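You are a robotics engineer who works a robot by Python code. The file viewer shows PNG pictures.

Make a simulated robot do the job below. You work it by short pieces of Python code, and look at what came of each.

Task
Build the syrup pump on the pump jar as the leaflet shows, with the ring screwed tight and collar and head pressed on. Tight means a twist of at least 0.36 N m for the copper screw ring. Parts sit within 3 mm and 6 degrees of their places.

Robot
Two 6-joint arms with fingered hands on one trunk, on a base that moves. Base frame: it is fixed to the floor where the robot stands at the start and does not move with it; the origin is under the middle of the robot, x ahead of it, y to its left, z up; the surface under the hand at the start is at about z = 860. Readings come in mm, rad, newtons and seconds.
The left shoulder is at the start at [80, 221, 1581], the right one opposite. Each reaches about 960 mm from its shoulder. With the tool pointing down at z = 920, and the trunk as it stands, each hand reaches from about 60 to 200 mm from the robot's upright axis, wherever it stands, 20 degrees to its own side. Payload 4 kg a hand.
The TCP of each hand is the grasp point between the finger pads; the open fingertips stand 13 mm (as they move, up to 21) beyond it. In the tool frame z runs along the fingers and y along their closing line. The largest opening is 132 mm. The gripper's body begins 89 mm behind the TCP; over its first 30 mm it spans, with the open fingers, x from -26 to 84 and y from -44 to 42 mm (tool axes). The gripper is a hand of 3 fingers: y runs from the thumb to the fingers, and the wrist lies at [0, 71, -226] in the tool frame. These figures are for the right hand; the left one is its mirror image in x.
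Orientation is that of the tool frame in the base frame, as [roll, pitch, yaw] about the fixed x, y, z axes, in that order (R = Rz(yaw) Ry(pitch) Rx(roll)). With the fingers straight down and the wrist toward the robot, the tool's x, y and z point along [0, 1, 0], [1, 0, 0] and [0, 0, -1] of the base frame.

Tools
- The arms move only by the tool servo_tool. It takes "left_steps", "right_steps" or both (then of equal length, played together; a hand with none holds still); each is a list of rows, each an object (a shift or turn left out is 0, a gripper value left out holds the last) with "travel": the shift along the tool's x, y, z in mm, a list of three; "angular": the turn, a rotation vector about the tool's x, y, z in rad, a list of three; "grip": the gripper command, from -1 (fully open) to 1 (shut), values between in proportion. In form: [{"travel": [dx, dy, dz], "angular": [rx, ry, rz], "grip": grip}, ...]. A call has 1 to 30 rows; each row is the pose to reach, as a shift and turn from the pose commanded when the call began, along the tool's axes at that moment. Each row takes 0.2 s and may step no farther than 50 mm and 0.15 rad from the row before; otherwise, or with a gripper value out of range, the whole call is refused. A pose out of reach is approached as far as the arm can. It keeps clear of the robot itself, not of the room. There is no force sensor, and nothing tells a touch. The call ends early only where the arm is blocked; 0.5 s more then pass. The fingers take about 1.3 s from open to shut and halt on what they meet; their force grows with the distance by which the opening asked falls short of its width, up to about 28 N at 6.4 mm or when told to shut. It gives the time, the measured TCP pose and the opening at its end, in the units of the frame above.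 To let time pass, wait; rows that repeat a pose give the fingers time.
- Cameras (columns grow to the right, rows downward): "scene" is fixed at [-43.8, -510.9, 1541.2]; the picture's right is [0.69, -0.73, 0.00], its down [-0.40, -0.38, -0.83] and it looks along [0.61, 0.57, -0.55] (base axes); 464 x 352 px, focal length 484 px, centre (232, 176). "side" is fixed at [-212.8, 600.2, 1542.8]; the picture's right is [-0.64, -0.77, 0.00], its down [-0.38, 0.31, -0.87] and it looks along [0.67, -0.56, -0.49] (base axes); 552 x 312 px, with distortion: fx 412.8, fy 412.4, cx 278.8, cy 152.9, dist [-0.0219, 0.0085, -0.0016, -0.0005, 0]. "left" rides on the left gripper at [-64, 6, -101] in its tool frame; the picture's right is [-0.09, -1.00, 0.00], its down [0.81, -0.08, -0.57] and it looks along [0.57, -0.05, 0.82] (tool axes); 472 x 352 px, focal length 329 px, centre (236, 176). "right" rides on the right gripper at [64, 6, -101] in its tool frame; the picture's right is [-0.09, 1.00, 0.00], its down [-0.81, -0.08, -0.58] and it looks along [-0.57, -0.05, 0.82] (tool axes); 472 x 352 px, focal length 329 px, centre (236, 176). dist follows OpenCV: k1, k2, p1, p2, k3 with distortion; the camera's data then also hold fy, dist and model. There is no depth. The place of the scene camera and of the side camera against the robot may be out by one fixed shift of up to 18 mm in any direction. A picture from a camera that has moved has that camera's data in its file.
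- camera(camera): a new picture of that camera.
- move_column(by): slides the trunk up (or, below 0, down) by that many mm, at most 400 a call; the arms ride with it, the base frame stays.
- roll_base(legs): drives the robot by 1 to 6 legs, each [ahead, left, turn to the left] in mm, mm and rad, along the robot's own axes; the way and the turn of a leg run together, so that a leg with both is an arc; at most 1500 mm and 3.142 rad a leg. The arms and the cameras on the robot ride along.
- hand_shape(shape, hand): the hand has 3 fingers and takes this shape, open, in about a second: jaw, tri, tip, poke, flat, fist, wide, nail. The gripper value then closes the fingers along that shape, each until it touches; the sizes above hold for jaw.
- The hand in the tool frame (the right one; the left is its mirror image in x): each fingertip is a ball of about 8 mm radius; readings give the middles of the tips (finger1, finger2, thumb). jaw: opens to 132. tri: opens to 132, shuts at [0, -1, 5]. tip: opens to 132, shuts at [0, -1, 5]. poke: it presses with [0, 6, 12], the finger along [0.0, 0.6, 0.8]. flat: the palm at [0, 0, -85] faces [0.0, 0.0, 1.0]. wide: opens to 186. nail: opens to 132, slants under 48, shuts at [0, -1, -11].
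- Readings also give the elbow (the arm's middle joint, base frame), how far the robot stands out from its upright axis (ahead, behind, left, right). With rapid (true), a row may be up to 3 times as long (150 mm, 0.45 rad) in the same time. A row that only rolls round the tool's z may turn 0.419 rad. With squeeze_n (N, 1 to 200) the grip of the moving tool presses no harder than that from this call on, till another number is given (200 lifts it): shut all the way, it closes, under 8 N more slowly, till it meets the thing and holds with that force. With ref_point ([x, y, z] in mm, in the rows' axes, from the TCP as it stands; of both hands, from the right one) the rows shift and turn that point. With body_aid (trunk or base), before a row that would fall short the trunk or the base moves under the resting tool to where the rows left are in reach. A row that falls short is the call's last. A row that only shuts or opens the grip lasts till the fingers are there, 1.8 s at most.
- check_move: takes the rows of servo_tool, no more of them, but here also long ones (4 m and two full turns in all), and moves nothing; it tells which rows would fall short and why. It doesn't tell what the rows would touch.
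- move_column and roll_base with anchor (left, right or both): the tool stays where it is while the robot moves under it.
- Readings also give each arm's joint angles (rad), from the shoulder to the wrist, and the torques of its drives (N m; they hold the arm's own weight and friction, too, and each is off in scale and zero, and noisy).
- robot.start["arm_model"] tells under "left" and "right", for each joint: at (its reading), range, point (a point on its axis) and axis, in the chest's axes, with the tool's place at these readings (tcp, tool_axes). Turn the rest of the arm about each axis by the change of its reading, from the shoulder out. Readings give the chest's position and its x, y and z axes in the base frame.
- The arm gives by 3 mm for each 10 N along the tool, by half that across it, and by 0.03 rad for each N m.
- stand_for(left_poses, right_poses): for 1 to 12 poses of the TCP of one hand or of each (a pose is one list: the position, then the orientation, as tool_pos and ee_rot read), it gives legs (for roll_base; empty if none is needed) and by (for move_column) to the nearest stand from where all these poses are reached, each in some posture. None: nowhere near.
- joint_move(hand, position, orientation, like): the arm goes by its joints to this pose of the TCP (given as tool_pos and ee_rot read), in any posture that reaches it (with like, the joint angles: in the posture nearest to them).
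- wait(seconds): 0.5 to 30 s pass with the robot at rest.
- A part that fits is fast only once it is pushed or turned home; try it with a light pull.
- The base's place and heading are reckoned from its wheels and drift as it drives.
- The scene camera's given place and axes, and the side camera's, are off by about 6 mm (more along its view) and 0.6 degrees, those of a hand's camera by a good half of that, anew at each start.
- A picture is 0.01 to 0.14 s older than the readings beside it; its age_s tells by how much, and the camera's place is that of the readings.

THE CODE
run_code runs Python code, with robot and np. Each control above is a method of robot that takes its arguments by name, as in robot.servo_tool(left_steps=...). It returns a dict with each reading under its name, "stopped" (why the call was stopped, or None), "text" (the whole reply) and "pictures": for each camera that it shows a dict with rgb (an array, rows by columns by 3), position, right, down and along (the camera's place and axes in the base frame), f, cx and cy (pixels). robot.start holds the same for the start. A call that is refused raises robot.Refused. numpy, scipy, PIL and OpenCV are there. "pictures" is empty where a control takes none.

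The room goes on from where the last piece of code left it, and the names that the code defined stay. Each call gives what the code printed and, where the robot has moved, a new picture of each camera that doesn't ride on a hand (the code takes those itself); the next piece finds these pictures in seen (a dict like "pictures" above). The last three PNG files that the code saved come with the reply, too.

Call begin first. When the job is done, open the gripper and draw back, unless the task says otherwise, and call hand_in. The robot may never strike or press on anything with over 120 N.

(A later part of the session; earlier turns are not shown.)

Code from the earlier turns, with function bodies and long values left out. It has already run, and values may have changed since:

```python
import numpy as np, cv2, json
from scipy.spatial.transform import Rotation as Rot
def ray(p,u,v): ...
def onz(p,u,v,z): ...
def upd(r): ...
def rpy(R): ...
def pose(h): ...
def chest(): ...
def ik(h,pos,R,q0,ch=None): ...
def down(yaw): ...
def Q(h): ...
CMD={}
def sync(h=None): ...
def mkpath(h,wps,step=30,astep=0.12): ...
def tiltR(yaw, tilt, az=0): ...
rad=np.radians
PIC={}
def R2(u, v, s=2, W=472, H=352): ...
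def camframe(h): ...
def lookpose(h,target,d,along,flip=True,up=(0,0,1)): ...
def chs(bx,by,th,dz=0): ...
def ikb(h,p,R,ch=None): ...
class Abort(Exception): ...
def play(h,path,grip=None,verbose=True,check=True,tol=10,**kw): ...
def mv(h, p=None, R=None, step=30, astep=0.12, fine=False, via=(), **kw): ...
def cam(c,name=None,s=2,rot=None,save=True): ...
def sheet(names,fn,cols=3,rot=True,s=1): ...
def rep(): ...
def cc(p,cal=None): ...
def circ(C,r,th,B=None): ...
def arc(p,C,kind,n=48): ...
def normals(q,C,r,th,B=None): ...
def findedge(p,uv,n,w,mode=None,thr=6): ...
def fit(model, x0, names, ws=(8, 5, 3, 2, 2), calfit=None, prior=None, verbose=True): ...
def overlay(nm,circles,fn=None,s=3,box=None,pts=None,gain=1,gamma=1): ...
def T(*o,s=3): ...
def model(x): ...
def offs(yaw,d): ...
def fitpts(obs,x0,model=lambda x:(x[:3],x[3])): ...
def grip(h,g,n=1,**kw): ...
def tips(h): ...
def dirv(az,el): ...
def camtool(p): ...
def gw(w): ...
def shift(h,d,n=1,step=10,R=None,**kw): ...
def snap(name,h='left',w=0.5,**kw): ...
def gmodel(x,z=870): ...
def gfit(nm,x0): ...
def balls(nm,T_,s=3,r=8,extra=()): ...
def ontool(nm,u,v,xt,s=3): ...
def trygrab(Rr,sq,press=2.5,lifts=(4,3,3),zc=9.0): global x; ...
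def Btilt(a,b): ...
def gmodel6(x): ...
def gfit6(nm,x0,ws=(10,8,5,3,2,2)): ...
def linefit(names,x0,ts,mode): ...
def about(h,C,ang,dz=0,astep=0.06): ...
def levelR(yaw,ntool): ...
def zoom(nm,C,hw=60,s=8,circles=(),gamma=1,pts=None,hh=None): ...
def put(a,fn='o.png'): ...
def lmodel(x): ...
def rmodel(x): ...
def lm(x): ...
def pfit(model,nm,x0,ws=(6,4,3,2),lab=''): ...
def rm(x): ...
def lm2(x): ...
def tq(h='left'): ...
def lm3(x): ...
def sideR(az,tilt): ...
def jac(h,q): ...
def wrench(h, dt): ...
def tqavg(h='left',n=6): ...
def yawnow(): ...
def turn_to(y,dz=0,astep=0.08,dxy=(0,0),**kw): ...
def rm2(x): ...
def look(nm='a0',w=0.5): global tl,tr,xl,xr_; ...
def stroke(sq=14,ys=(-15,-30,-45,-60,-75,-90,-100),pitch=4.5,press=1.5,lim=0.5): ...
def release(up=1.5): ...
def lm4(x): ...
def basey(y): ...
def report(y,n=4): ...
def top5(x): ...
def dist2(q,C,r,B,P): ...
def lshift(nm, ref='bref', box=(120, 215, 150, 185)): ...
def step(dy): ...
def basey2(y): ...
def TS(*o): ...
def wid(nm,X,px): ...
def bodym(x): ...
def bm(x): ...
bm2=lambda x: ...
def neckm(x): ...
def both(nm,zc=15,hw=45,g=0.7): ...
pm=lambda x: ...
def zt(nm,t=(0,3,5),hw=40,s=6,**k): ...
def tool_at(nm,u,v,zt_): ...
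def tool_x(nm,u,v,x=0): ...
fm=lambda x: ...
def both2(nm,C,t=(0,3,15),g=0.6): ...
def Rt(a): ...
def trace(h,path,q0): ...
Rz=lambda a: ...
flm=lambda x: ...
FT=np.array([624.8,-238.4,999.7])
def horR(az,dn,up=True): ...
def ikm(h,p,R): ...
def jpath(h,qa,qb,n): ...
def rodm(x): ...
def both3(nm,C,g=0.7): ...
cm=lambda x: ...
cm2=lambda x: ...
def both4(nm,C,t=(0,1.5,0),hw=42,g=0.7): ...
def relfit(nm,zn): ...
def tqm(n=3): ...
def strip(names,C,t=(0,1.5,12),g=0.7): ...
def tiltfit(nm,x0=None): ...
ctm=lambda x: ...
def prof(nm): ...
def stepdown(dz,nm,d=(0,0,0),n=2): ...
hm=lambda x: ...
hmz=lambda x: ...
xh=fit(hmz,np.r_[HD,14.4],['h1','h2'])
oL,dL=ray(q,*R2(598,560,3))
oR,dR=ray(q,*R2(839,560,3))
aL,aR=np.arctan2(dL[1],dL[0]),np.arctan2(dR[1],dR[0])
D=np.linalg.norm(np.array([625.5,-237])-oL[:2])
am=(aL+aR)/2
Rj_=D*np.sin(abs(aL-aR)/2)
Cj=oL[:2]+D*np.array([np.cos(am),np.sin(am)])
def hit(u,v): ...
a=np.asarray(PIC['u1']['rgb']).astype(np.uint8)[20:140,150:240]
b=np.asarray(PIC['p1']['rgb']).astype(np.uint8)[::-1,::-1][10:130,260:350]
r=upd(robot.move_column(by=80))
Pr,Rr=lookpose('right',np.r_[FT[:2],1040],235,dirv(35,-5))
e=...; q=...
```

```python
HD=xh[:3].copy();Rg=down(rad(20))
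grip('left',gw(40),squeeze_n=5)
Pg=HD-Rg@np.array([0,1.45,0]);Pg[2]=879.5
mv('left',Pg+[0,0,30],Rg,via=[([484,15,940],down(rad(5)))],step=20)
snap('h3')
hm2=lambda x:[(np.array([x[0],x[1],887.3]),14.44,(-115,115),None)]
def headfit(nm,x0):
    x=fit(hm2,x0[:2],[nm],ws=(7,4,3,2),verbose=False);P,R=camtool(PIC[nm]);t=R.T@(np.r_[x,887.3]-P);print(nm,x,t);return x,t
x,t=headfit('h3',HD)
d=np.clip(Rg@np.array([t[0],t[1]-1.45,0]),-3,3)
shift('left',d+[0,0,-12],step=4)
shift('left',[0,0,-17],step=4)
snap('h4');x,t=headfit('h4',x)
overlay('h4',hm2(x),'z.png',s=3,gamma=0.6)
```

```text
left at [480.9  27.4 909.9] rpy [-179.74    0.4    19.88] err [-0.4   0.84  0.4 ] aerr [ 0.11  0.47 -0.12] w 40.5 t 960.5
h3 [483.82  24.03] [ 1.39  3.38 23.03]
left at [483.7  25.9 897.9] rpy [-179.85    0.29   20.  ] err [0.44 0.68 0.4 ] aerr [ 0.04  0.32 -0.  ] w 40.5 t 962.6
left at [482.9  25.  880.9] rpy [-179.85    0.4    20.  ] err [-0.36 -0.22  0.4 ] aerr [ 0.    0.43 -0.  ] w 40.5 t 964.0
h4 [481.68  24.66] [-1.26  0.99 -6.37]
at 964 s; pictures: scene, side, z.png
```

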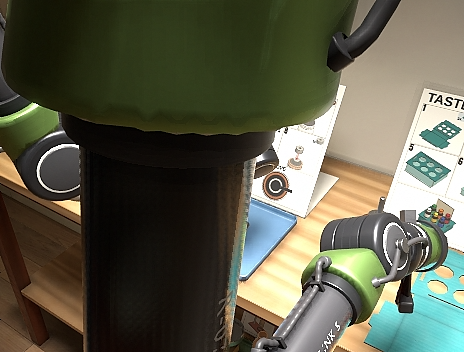

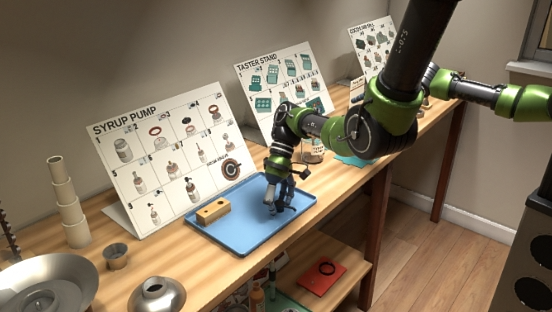

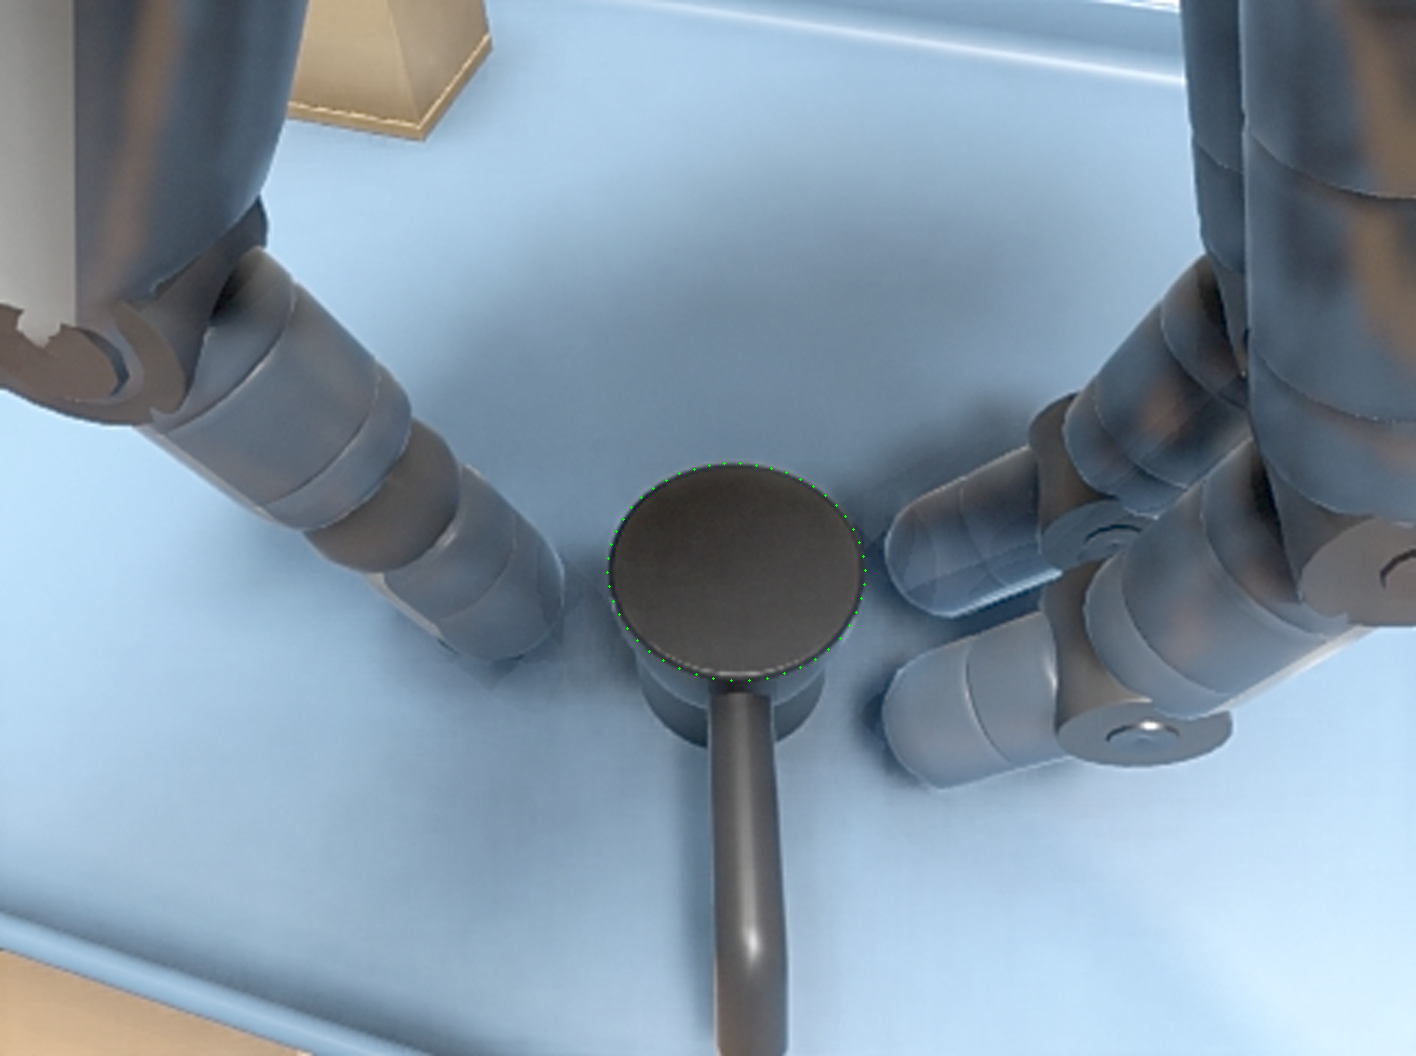

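```python
shift('left',Rg@np.array([-1.1,-0.3,0])+[0,0,-0.5],step=2)
r=grip('left',1,squeeze_n=5);print(r['left_gripper_width'],tips('left'))
snap('h5');
hm3=lambda x:[(np.array(x[:3]),14.44,(-150,150),None)]
x3,t3=pfit(hm3,'h5',np.r_[x,887.3])
shift('left',[0,0,10],step=3)
snap('h6');x3,t3=pfit(hm3,'h6',x3+[0,0,10])
put(np.hstack([zt(n,(-8,0,5),hw=90,s=4) for n in ('h5','h6')]),'z.png')
```

```text
left at [483.6  25.9 880.2] rpy [-179.85    0.29   19.94] err [1.47 0.77 0.2 ] aerr [ 0.04  0.32 -0.06] w 40.5 t 965.0
17.6 [[-12.1  15.7   6.2]
 [ 12.   15.6   4.7]
 [  0.3 -17.8   4.3]]
h5  [482.69  26.3  886.33] tool [-0.15  0.66 -6.91]
left at [483.3  24.8 890.4] rpy [-179.85    0.23   19.88] err [ 1.17 -0.33  0.4 ] aerr [ 0.06  0.27 -0.12] w 18.0 t 968.5
h6  [482.59  24.97 896.88] tool [ 0.13  0.74 -6.64]
at 969 s; pictures: scene, side, z.png
```

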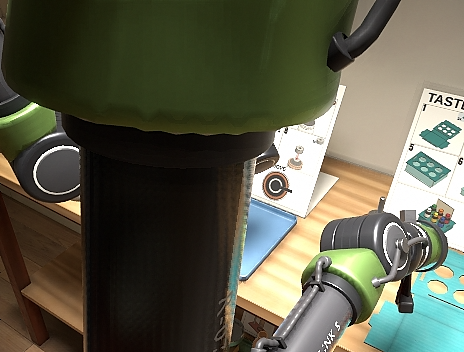

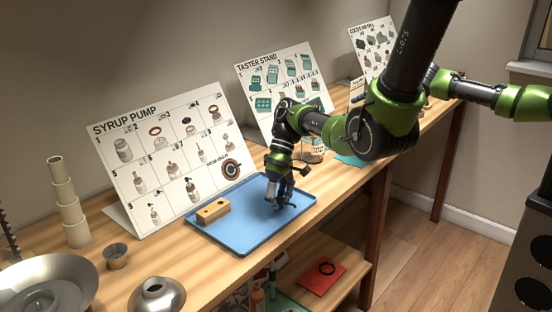

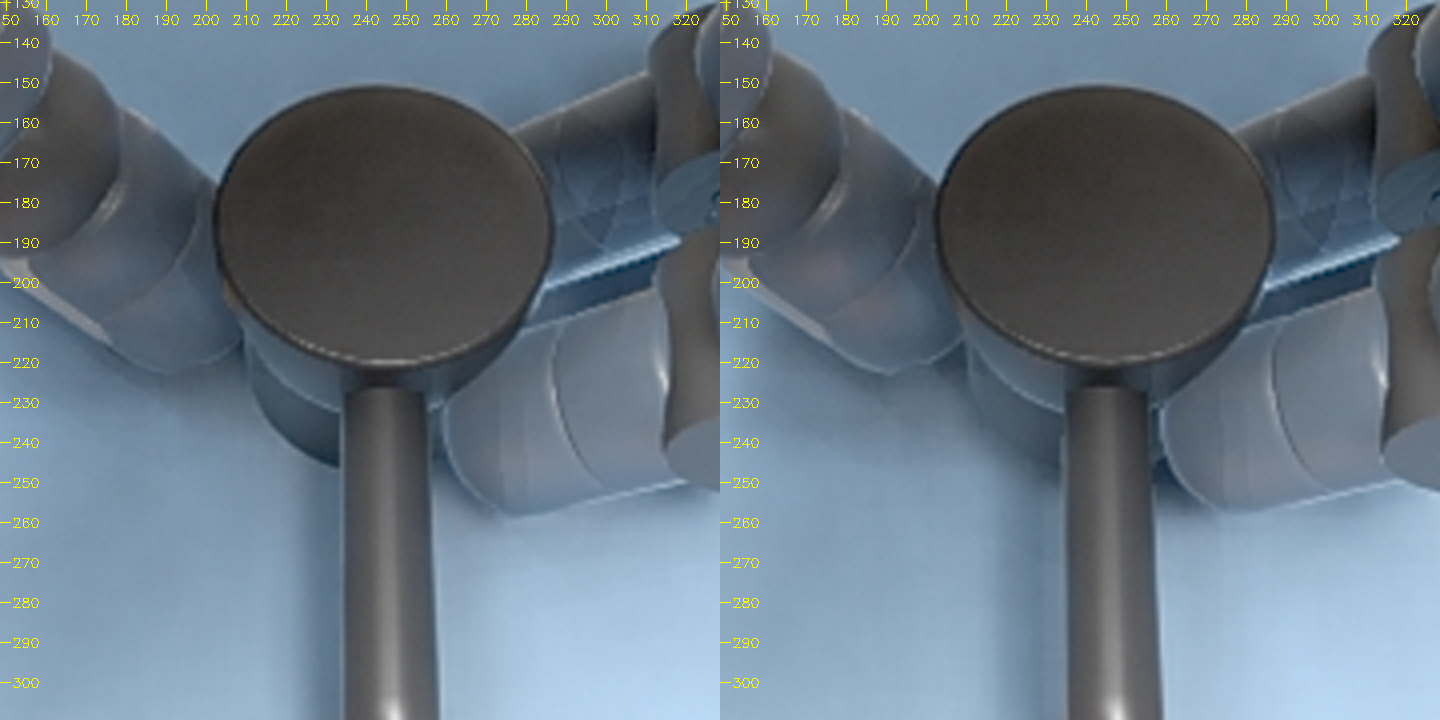

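```python
z0=CMD['left'][0][2]
play('left',mkpath('left',[([525,22,z0],down(rad(40))),([530,22,z0],down(rad(92)))],step=10,astep=0.1))
print(Q('left'))
shift('left',[0,0,-9.5],step=2)
r=grip('left',gw(26),n=2,squeeze_n=5);r=grip('left',gw(40))
snap('h7');x3,t3=pfit(hm3,'h7',CMD['left'][0]+[0,0,7])
shift('left',[0,0,35],step=7)
snap('h8');x,t=headfit('h8',x3)
overlay('h8',hm2(x),'z.png',s=2,gamma=0.7)
```

```text
left at [528.8  22.2 890.7] rpy [-179.79   -0.11   92.02] err [-1.2  0.2  0.7] aerr [0.11 0.21 0.02] w 18.0 t 972.5
[-0.06  0.45  0.    0.8   0.07 -1.95  0.1 ]
left at [529.8  22.1 881.2] rpy [-179.79    0.     92.02] err [-0.2  0.1  0.7] aerr [-0.01  0.21  0.02] w 18.4 t 973.8
h7  [530.82  23.52 887.27] tool [-0.01  0.   -5.93]
Traceback (most recent call last):
  File "code173", line 7, in <module>
    shift('left',[0,0,35],step=7)
    ~~~~~^^^^^^^^^^^^^^^^^^^^^^^^
  File "code22", line 12, in shift
    return play(h,path+[path[-1]]*(n-1),**kw)
  File "code13", line 9, in play
    if 'every row is in reach' not in t: raise Abort('NOT IN REACH: '+t)
                                         ^^^^^^^^^^^^^^^^^^^^^^^^^^^^^^^
Abort: NOT IN REACH: left hand would fall short: row 5 (row 5: joint 5 at its end (1 is at the shoulder); short by 9.0 mm and 0.0 rad; no clear posture reaches the last pose from here; it does with the base 212.0 mm ahead and 212.0 to the left; it does with the tool turned by [0.192, -0.175, 0.0] rad about the base axes; with body_aid the robot looks for a place from which the rows are in reach)
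left fingertips at the last pose, as now bent (base frame): [[558.0, 11.0, 911.0], [557.0, 35.0, 911.0], [501.0, 21.0, 912.0]]
at 976 s; pictures: scene, side
```

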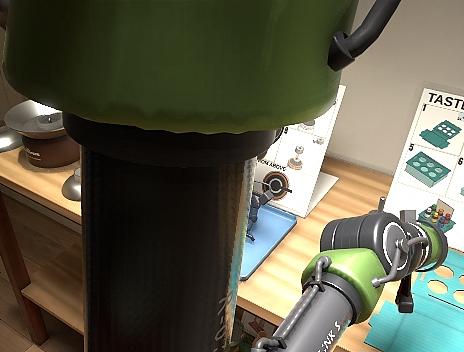

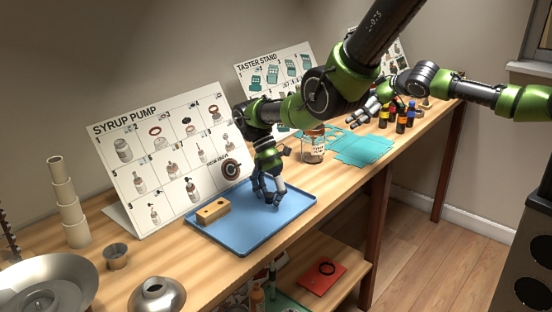

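```python
grip('left',gw(56))
p,R=CMD['left']
Rl2=tiltR(rad(92),rad(12),rad(0))
play('left',mkpath('left',[(p+[0,0,15],R),(p+[0,0,45],Rl2)],step=6,astep=0.05))
print(Q('left'))
Rg2=down(rad(-75))
play('left',mkpath('left',[(p+[0,0,48],tiltR(rad(50),rad(12),0)),(p+[0,0,48],down(0))],step=10,astep=0.12))
play('left',mkpath('left',[(p+[0,0,48],Rg2)],step=10,astep=0.12));print(Q('left'))
snap('h8');x,t=headfit('h8',x3)
overlay('h8',hm2(x),'z.png',s=3,gamma=0.7)
```

```text
left at [529.1  22.3 926. ] rpy [168.28   0.34  91.9 ] err [-0.9  0.3  0.5] aerr [ 0.06  0.27 -0.06] w 56.0 t 979.1
[-0.07  0.23  0.    1.26  0.06 -1.98  0.11]
left at [529.   21.9 928.5] rpy [-179.98    0.34   -0.17] err [-1.  -0.1  0. ] aerr [ 0.02  0.34 -0.17] w 56.0 t 982.7
left at [529.6  22.4 929.1] rpy [179.62   0.11 -75.  ] err [-0.4  0.4  0.6] aerr [0.01 0.39 0.  ] w 56.0 t 985.4
[-0.14 -0.01  0.    1.54 -0.32 -0.91 -2.63]
h8 [530.91  22.66] [ 1.71 -0.09 42.15]
at 986 s; pictures: scene, side, z.png
```

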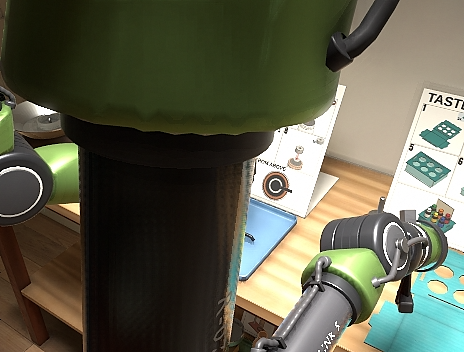

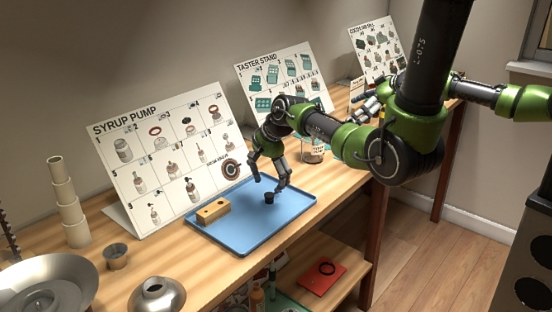

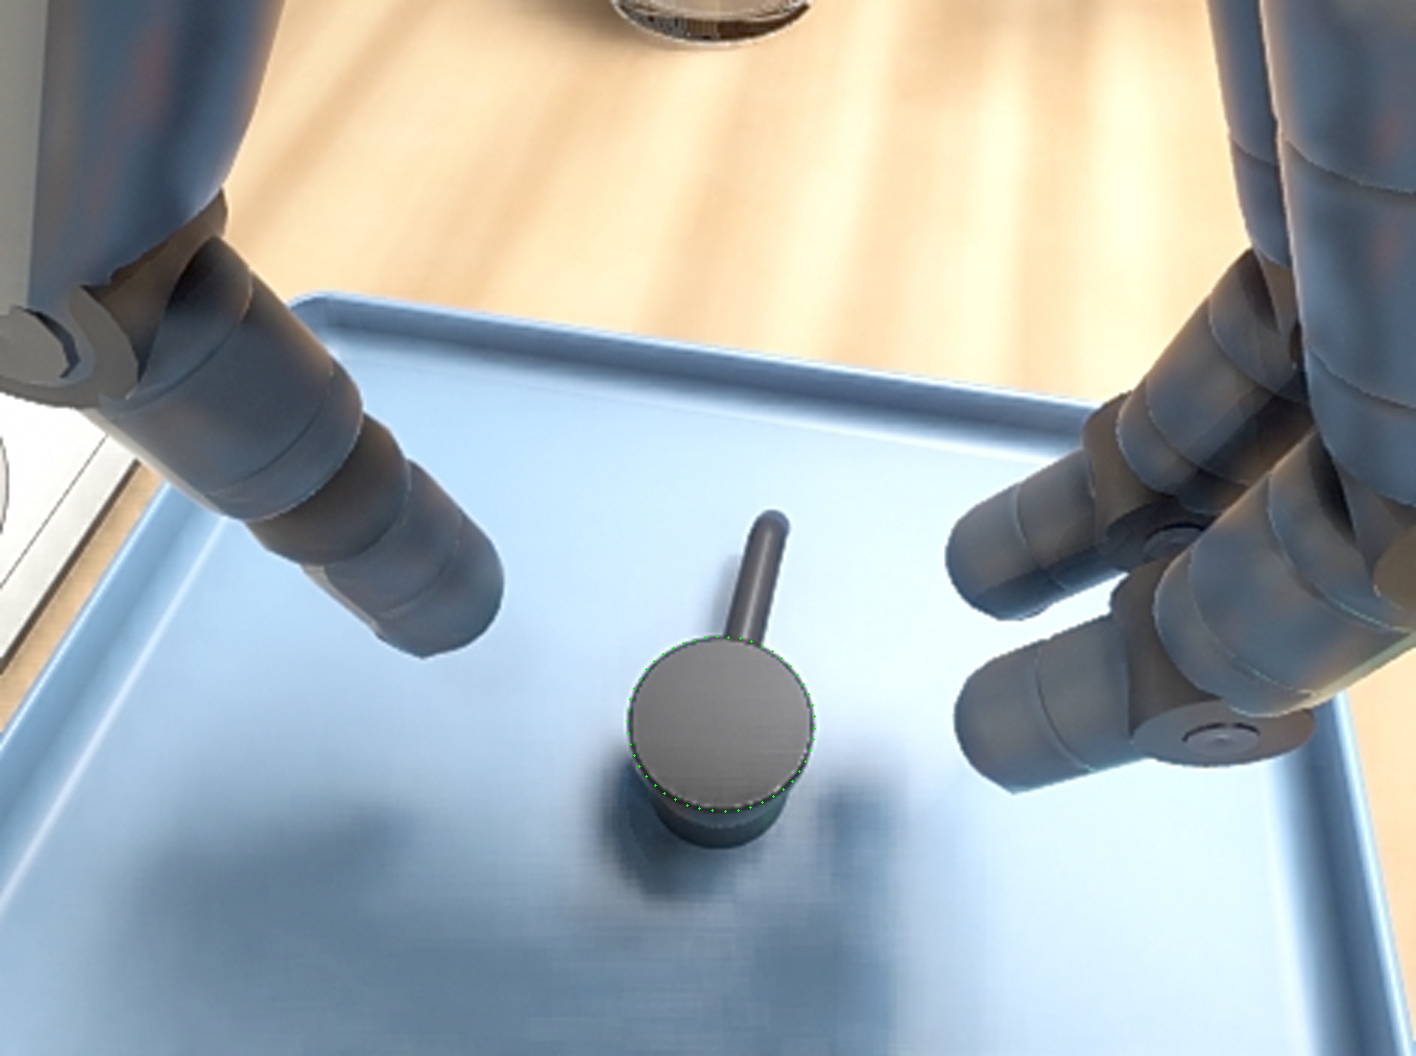

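```python
B=onz(cc(PIC['h8']),*R2(771,525,3),881);azs=np.degrees(np.arctan2(*(B[:2]-x)[::-1]));print(B,azs)
psi=max(azs+5,-80);Rg2=down(rad(psi));print(psi)
grip('left',gw(40),squeeze_n=5)
Pg=np.r_[x,880.5]-Rg2@np.array([0,1.0,0])
mv('left',Pg+[0,0,22],Rg2,step=8)
snap('h9');x,t=headfit('h9',x)
d=np.clip(Rg2@np.array([t[0],t[1]-1.0,0]),-3,3)
shift('left',d*0.7+[0,0,-8],step=4)
shift('left',[0,0,-14],step=4)
snap('h10');x,t=headfit('h10',x);x3,t3=pfit(hm3,'h10',np.r_[x,887.3])
overlay('h10',hm2(x),'z.png',s=3,gamma=0.7)
```

```text
[536.19 -19.23 881.  ] -82.80790393012002
-77.80790393012002
left at [532.6  23.7 902.3] rpy [-179.91    0.    -77.75] err [ 0.71  0.83 -0.2 ] aerr [ 0.02 -0.09  0.06] w 40.5 t 988.4
h9 [529.3   23.19] [ 0.96  1.82 15.65]
left at [531.6  21.5 893.9] rpy [-179.91    0.    -77.75] err [ 0.14 -0.59 -0.6 ] aerr [ 0.02 -0.09  0.06] w 40.5 t 990.0
left at [531.1  21.3 880.8] rpy [-179.91    0.    -77.75] err [-0.36 -0.79  0.3 ] aerr [ 0.02 -0.09  0.06] w 40.5 t 991.3
h10 [529.78  21.48] [ 0.68  1.66 -5.72]
h10  [529.63  22.27 888.19] tool [-0.13  1.65 -6.61]
at 992 s; pictures: scene, side, z.png
```

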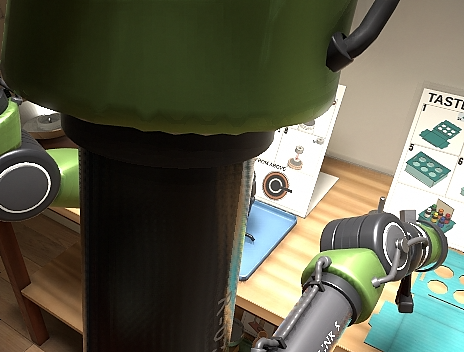

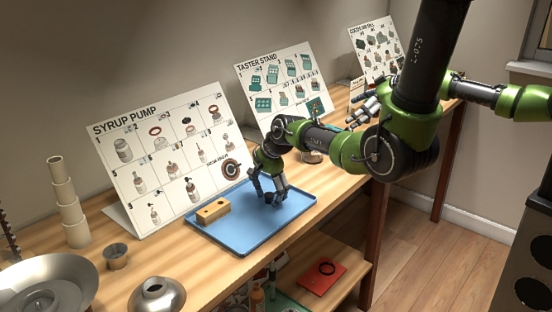

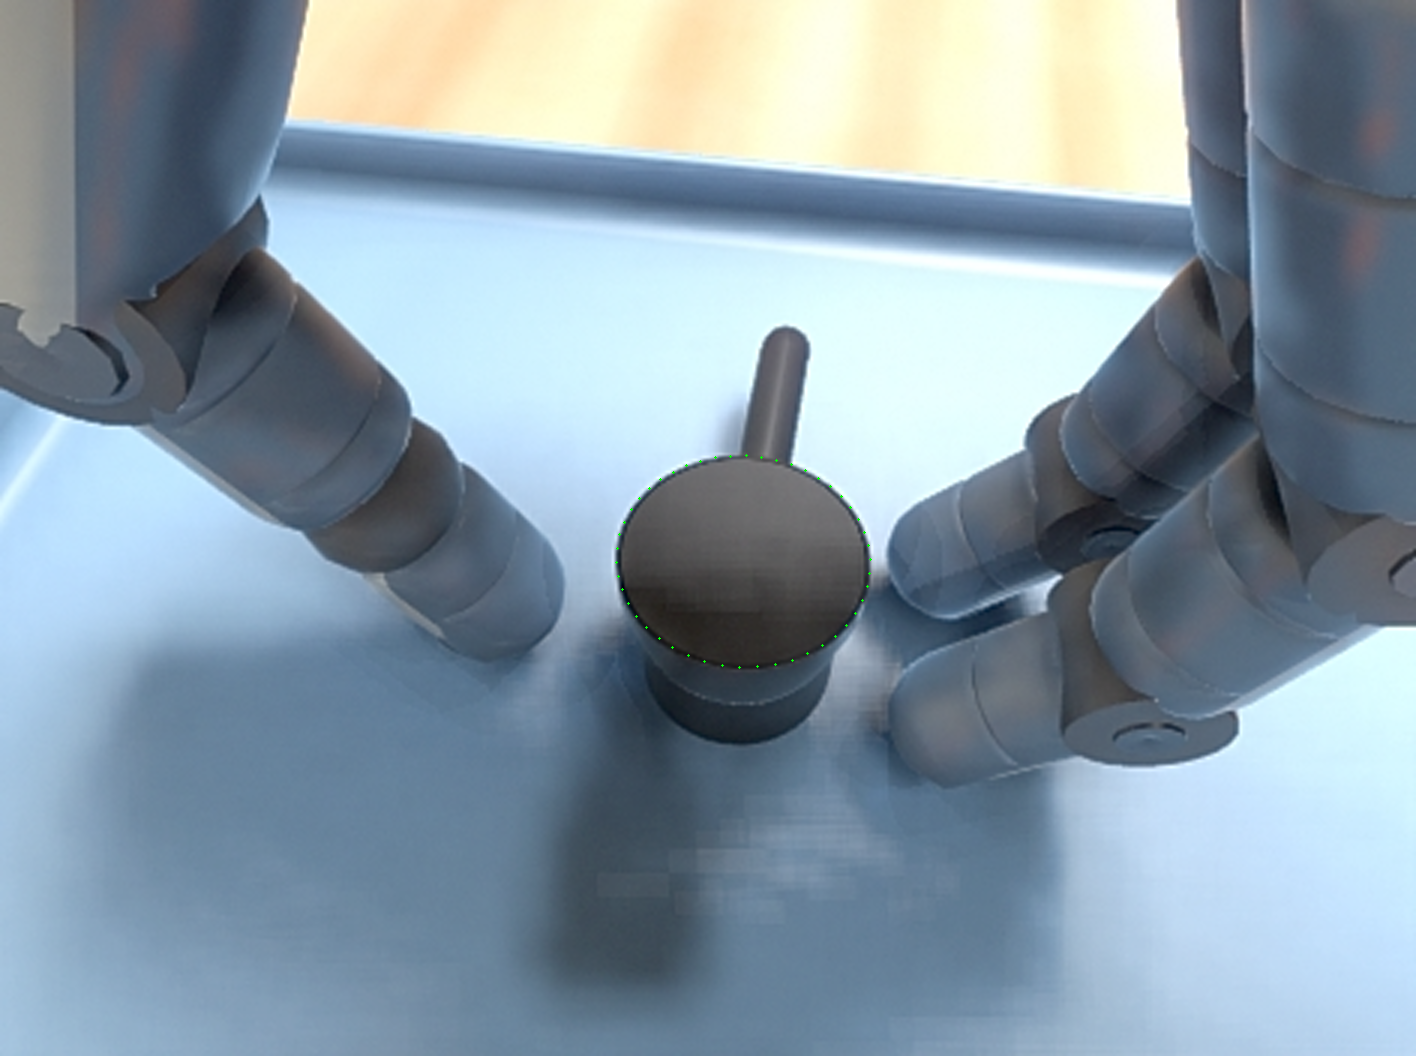

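```python
r=grip('left',1,squeeze_n=5);print(r['left_gripper_width'],tips('left'))
shift('left',[0,0,10],step=3)
snap('h11');x3,t3=pfit(hm3,'h11',x3+[0,0,10])
shift('left',[0,0,60],step=10)
Rf=down(rad(psi-22.7))
JC=np.array([625.8,-237.2])
Pf=np.r_[JC,1080]-Rf@np.array([t3[0],t3[1],0])
mv('left',Pf,Rf,via=[([540,-20,1085],down(rad(-75))),([590,-130,1088],down(rad(-85)))],step=18)
print(Q('left'))
RT=np.r_[JC,1043.7]
snap('h12');cam('right','h12r',save=False)
P,R=camtool(PIC['h12']);x3,t3=pfit(hm3,'h12',P+R@t3)
a=zt('h12',(0,0,25),hw=85,s=5);b=zoom('h12r',RT+[0,0,10],hw=60,hh=85,s=5,gamma=0.7)
put(np.hstack([a,b]),'z.png')
```

```text
19.1 [[-12.1  15.4   5. ]
 [ 11.7  17.1   4.6]
 [ -0.5 -18.6   3.5]]
left at [532.7  20.8 890.3] rpy [-179.79    0.    -77.75] err [ 1.24 -1.29 -0.2 ] aerr [ 0.04 -0.2   0.06] w 18.5 t 994.8
h11  [531.17  21.28 896.77] tool [ 0.11  1.17 -7.  ]
left at [531.9  22.2 949.3] rpy [-179.91    0.    -77.75] err [ 0.44  0.11 -1.2 ] aerr [ 0.02 -0.09  0.06] w 17.7 t 997.0
left at [ 625.7 -238.8 1081.4] rpy [ 179.97    0.11 -100.55] err [-1.27 -1.49  1.4 ] aerr [ 0.12  0.01 -0.05] w 17.6 t 1002.2
[-0.55  0.46  0.    1.35 -0.25 -1.16 -2.76]
h12  [ 623.49 -238.4  1086.83] tool [ 0.37  1.27 -6.8 ]
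at 1003 s; pictures: scene, side, z.png
```

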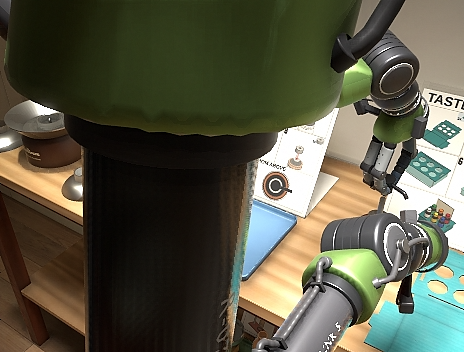

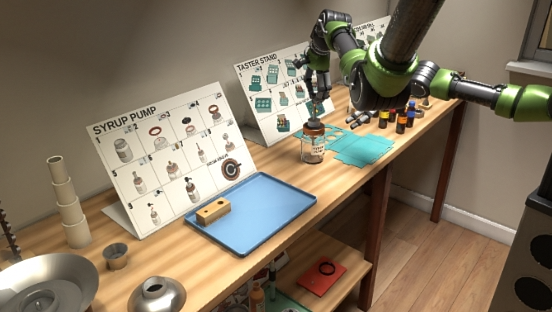

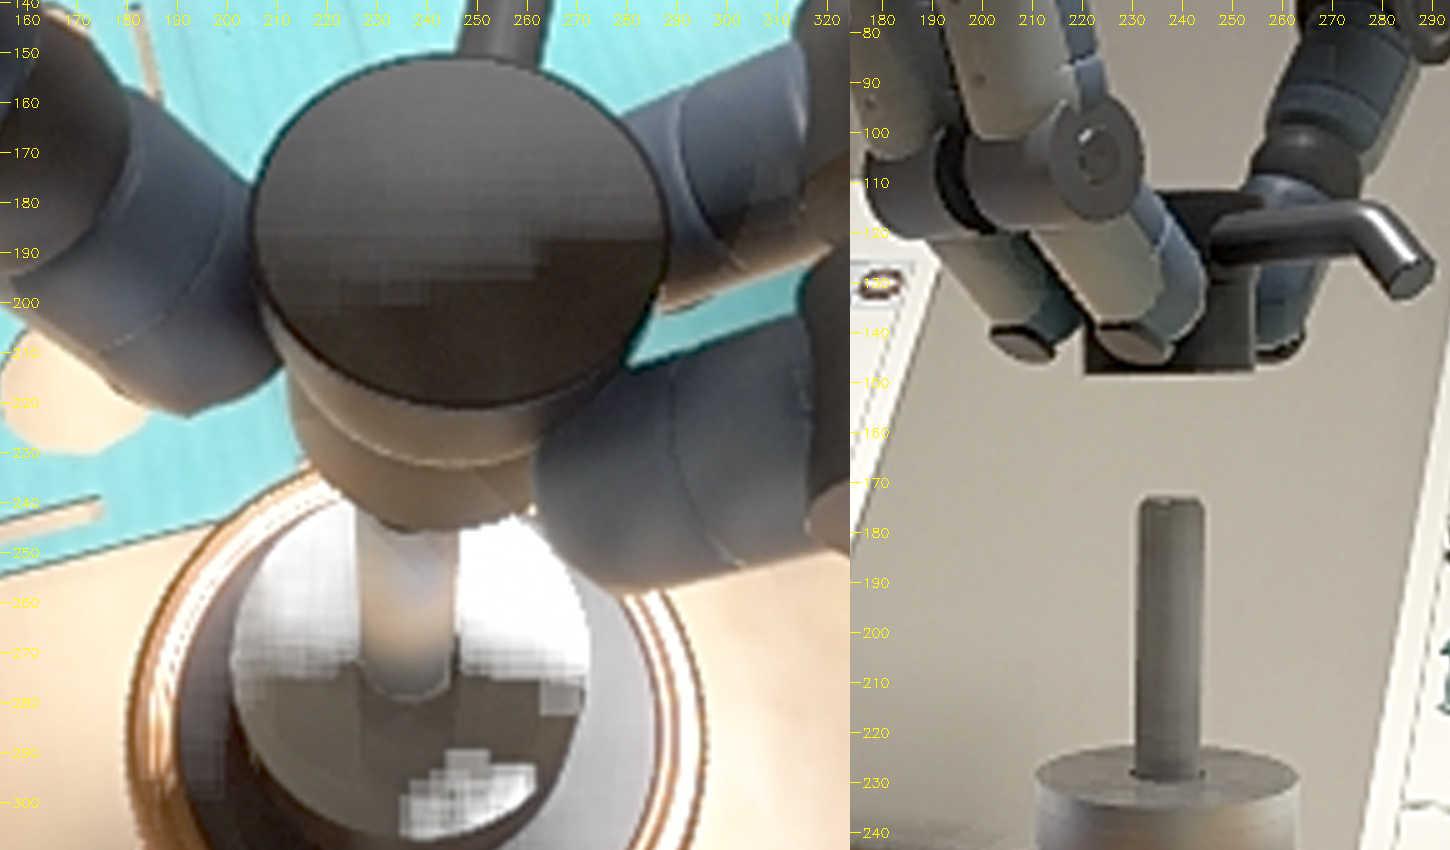

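```python
def headbot(nm):
    P,R=camtool(PIC[nm])
    hb=lambda x:[(P+R@np.array([x[0],x[1],17.4]),12.0,(150,265),None)]
    y=fit(hb,[0,1.0],[nm],ws=(5,3,2),verbose=False);return y,hb(y)
y,cs=headbot('h12');print('head bottom',y)
print('rod',tool_x('h12',236.4,250),tool_x('h12',236.0,270))
x,t=pfit(lambda x:[(np.array(x[:3]),19.5,(60,300),None)],'h12',np.r_[JC,1003.6])
put(zt('h12',(0,0,25),hw=70,s=7,circles=cs+[(x,19.5)]),'z.png')
```

```text
head bottom [-0.11  0.52]
rod [ 0.   -1.44 51.01] [ 0.   -1.38 79.2 ]
h12  [ 625.96 -237.49 1003.54] tool [-0.74 -0.9  76.49]
at 1003 s; pictures: z.png
```

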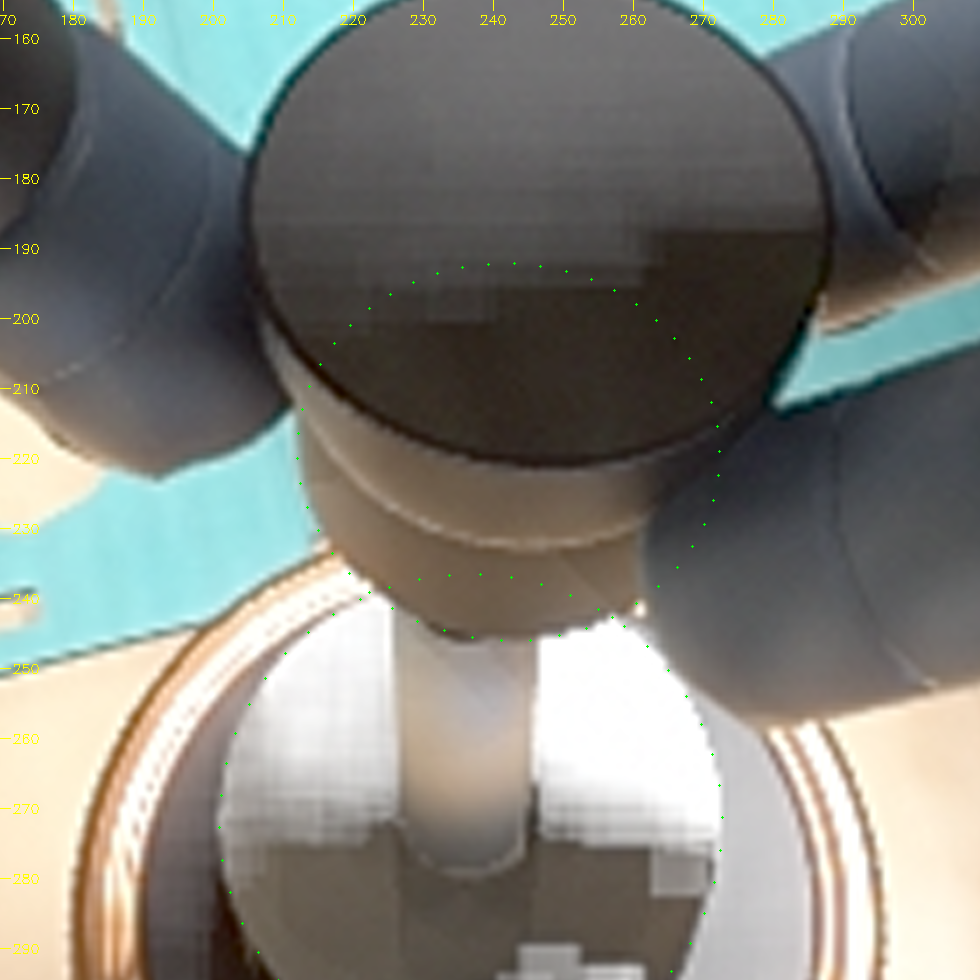

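```python
Rf2=Rf@Rot.from_rotvec([rad(-1.0),0,0]).as_matrix()
shift('left',Rf@np.array([-1.3,-2.2,0])+[0,0,-7],step=3,R=Rf2)
shift('left',[0,0,-9],step=3)
def hview(nm):
    snap(nm);cam('right',nm+'r',save=False)
    y,cs=headbot(nm);print('head bottom',y)
    P,R=camtool(PIC[nm]);x,t=pfit(lambda x:[(np.array(x[:3]),19.5,(80,280),None)],nm,np.r_[JC,1003.6])
    a=zt(nm,(0,0,25),hw=52,s=8);b=zoom(nm+'r',RT+[0,0,0],hw=42,hh=42,s=10,gamma=0.7)
    put(np.hstack([np.pad(a,((0,8),(0,0),(0,0))),b]),'z.png')
hview('h13')
```

```text
left at [ 629.6 -239.4 1074.7] rpy [ 179.34   -0.06 -100.55] err [ 0.23 -2.97  1.7 ] aerr [-0.12 -0.32 -0.05] w 17.6 t 1003.8
left at [ 629.7 -237.2 1064.8] rpy [ 179.34   -0.06 -100.55] err [ 0.33 -0.77  0.8 ] aerr [-0.12 -0.32 -0.05] w 17.5 t 1004.8
head bottom [0.   0.65]
h13  [ 627.14 -237.33 1002.06] tool [ 1.53  0.81 61.81]
at 1005 s; pictures: scene, side, z.png
```

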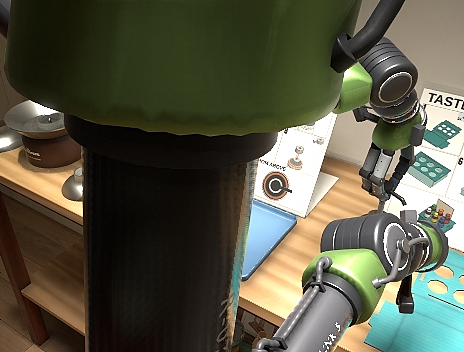

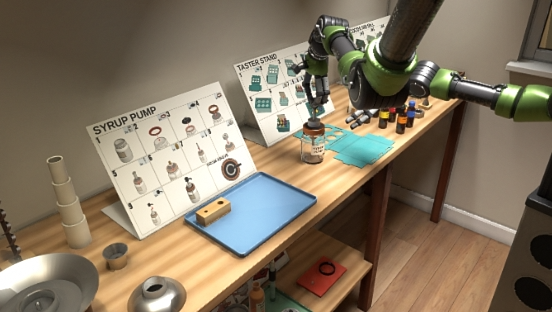

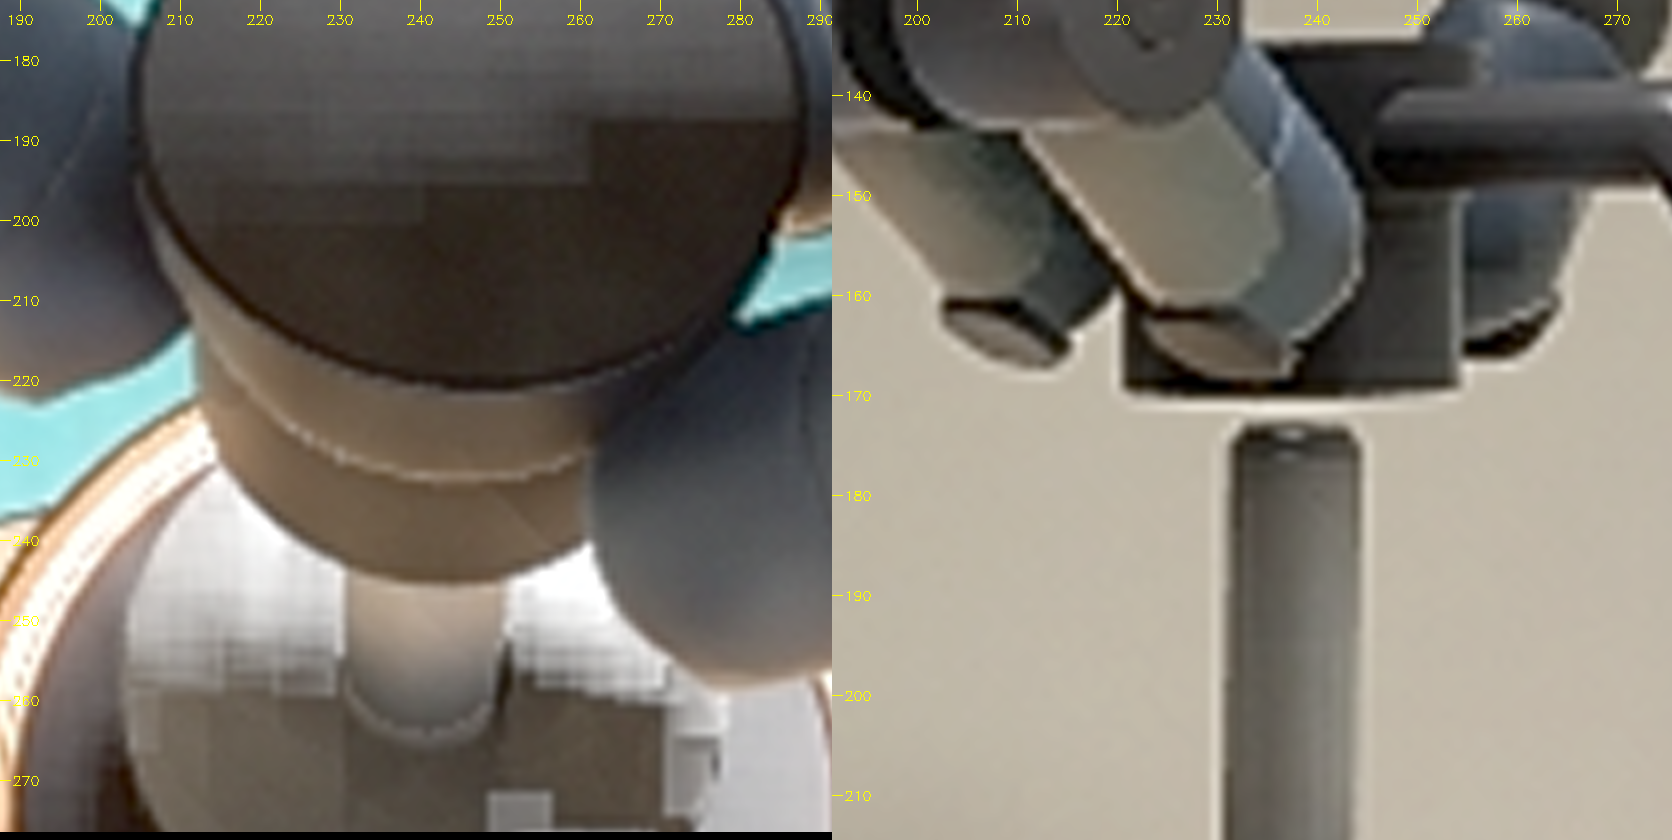

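```python
print(tool_x('h13',240.5,248))
T0=tqm()
for k in range(3): stepdown(3,f'k{k}')
def strip2(names,C,t=(0,1,8),g=0.7):
    a=np.hstack([zt(n,t,hw=80,s=3) for n in names]);b=np.hstack([zoom(n+'r',C,hw=48,hh=60,s=5,gamma=g) for n in names]);put(np.vstack([a,b]),'z.png')
strip2(['k0','k1','k2'],RT-[0,0,12])
```

```text
[ 0.    0.49 48.13]
k0 cmd z 1061.0 meas [ 628.4 -236.8 1062.8] F [-1.8  0.4  0.8] dT [-0.27 -0.03  0.08  0.36 -0.06  0.03  0.01] w 17.5
k1 cmd z 1058.0 meas [ 627.6 -238.  1057.8] F [-2.1  1.   1.5] dT [-0.11  0.11  0.02  0.54 -0.05 -0.01 -0.02] w 17.5
k2 cmd z 1055.0 meas [ 629.4 -238.9 1056.9] F [-1.1  0.4  0.4] dT [-0.08 -0.11  0.19  0.17 -0.1   0.02 -0.02] w 19.2
at 1013 s; pictures: scene, side, z.png
```

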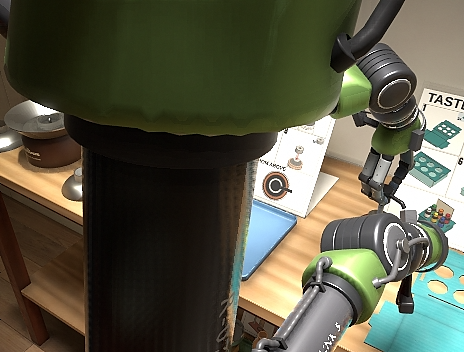

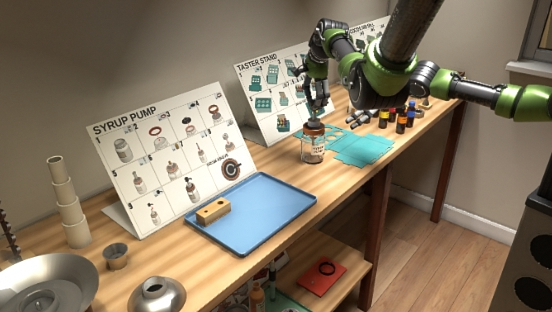

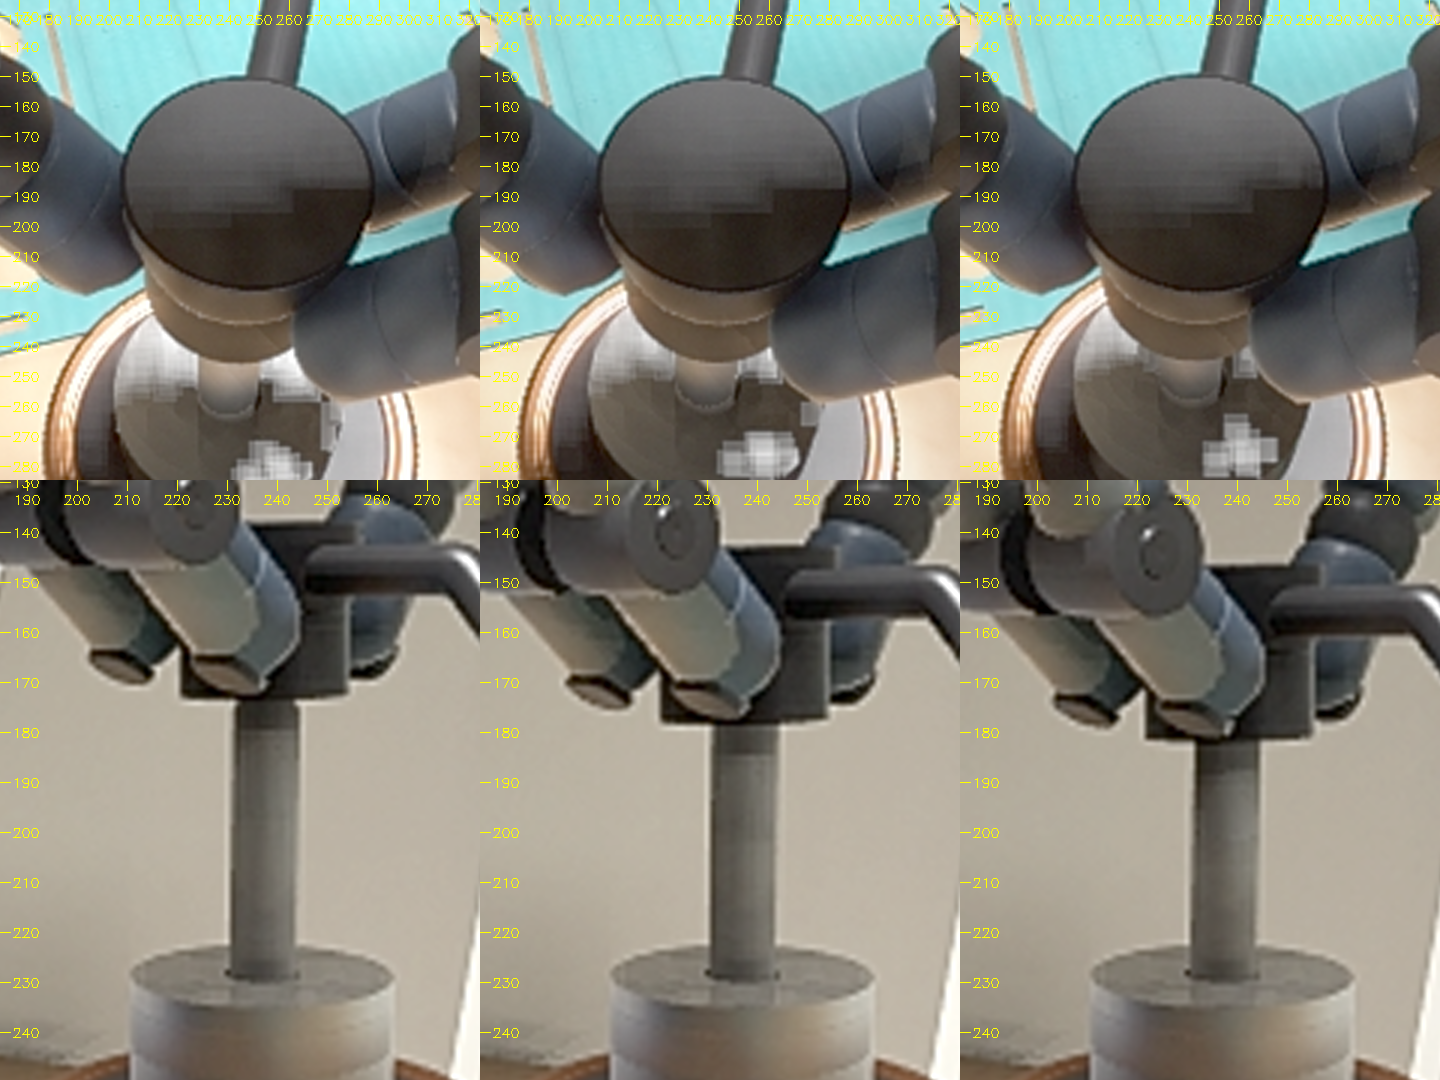

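```python
stepdown(3,'k3',d=dirv(-55,0)*-0.4)
stepdown(3,'k4');stepdown(2.5,'k5')
strip2(['k3','k4','k5'],RT-[0,0,12])
```

```text
k3 cmd z 1052.0 meas [ 628.  -237.8 1053.9] F [-2.6  0.8  0.8] dT [-0.32 -0.32  0.31  0.36 -0.04  0.04 -0.01] w 20.3
k4 cmd z 1049.0 meas [ 628.8 -237.7 1049.7] F [-0.8 -0.4  0.2] dT [-0.42 -0.05 -0.28  0.06 -0.04 -0.02 -0.03] w 20.3
k5 cmd z 1046.5 meas [ 629.5 -236.4 1049.2] F [-1.4  0.6 -1.2] dT [-0.11 -1.32  0.04 -0.61 -0.02 -0.2  -0.07] w 17.5
at 1019 s; pictures: scene, side, z.png
```

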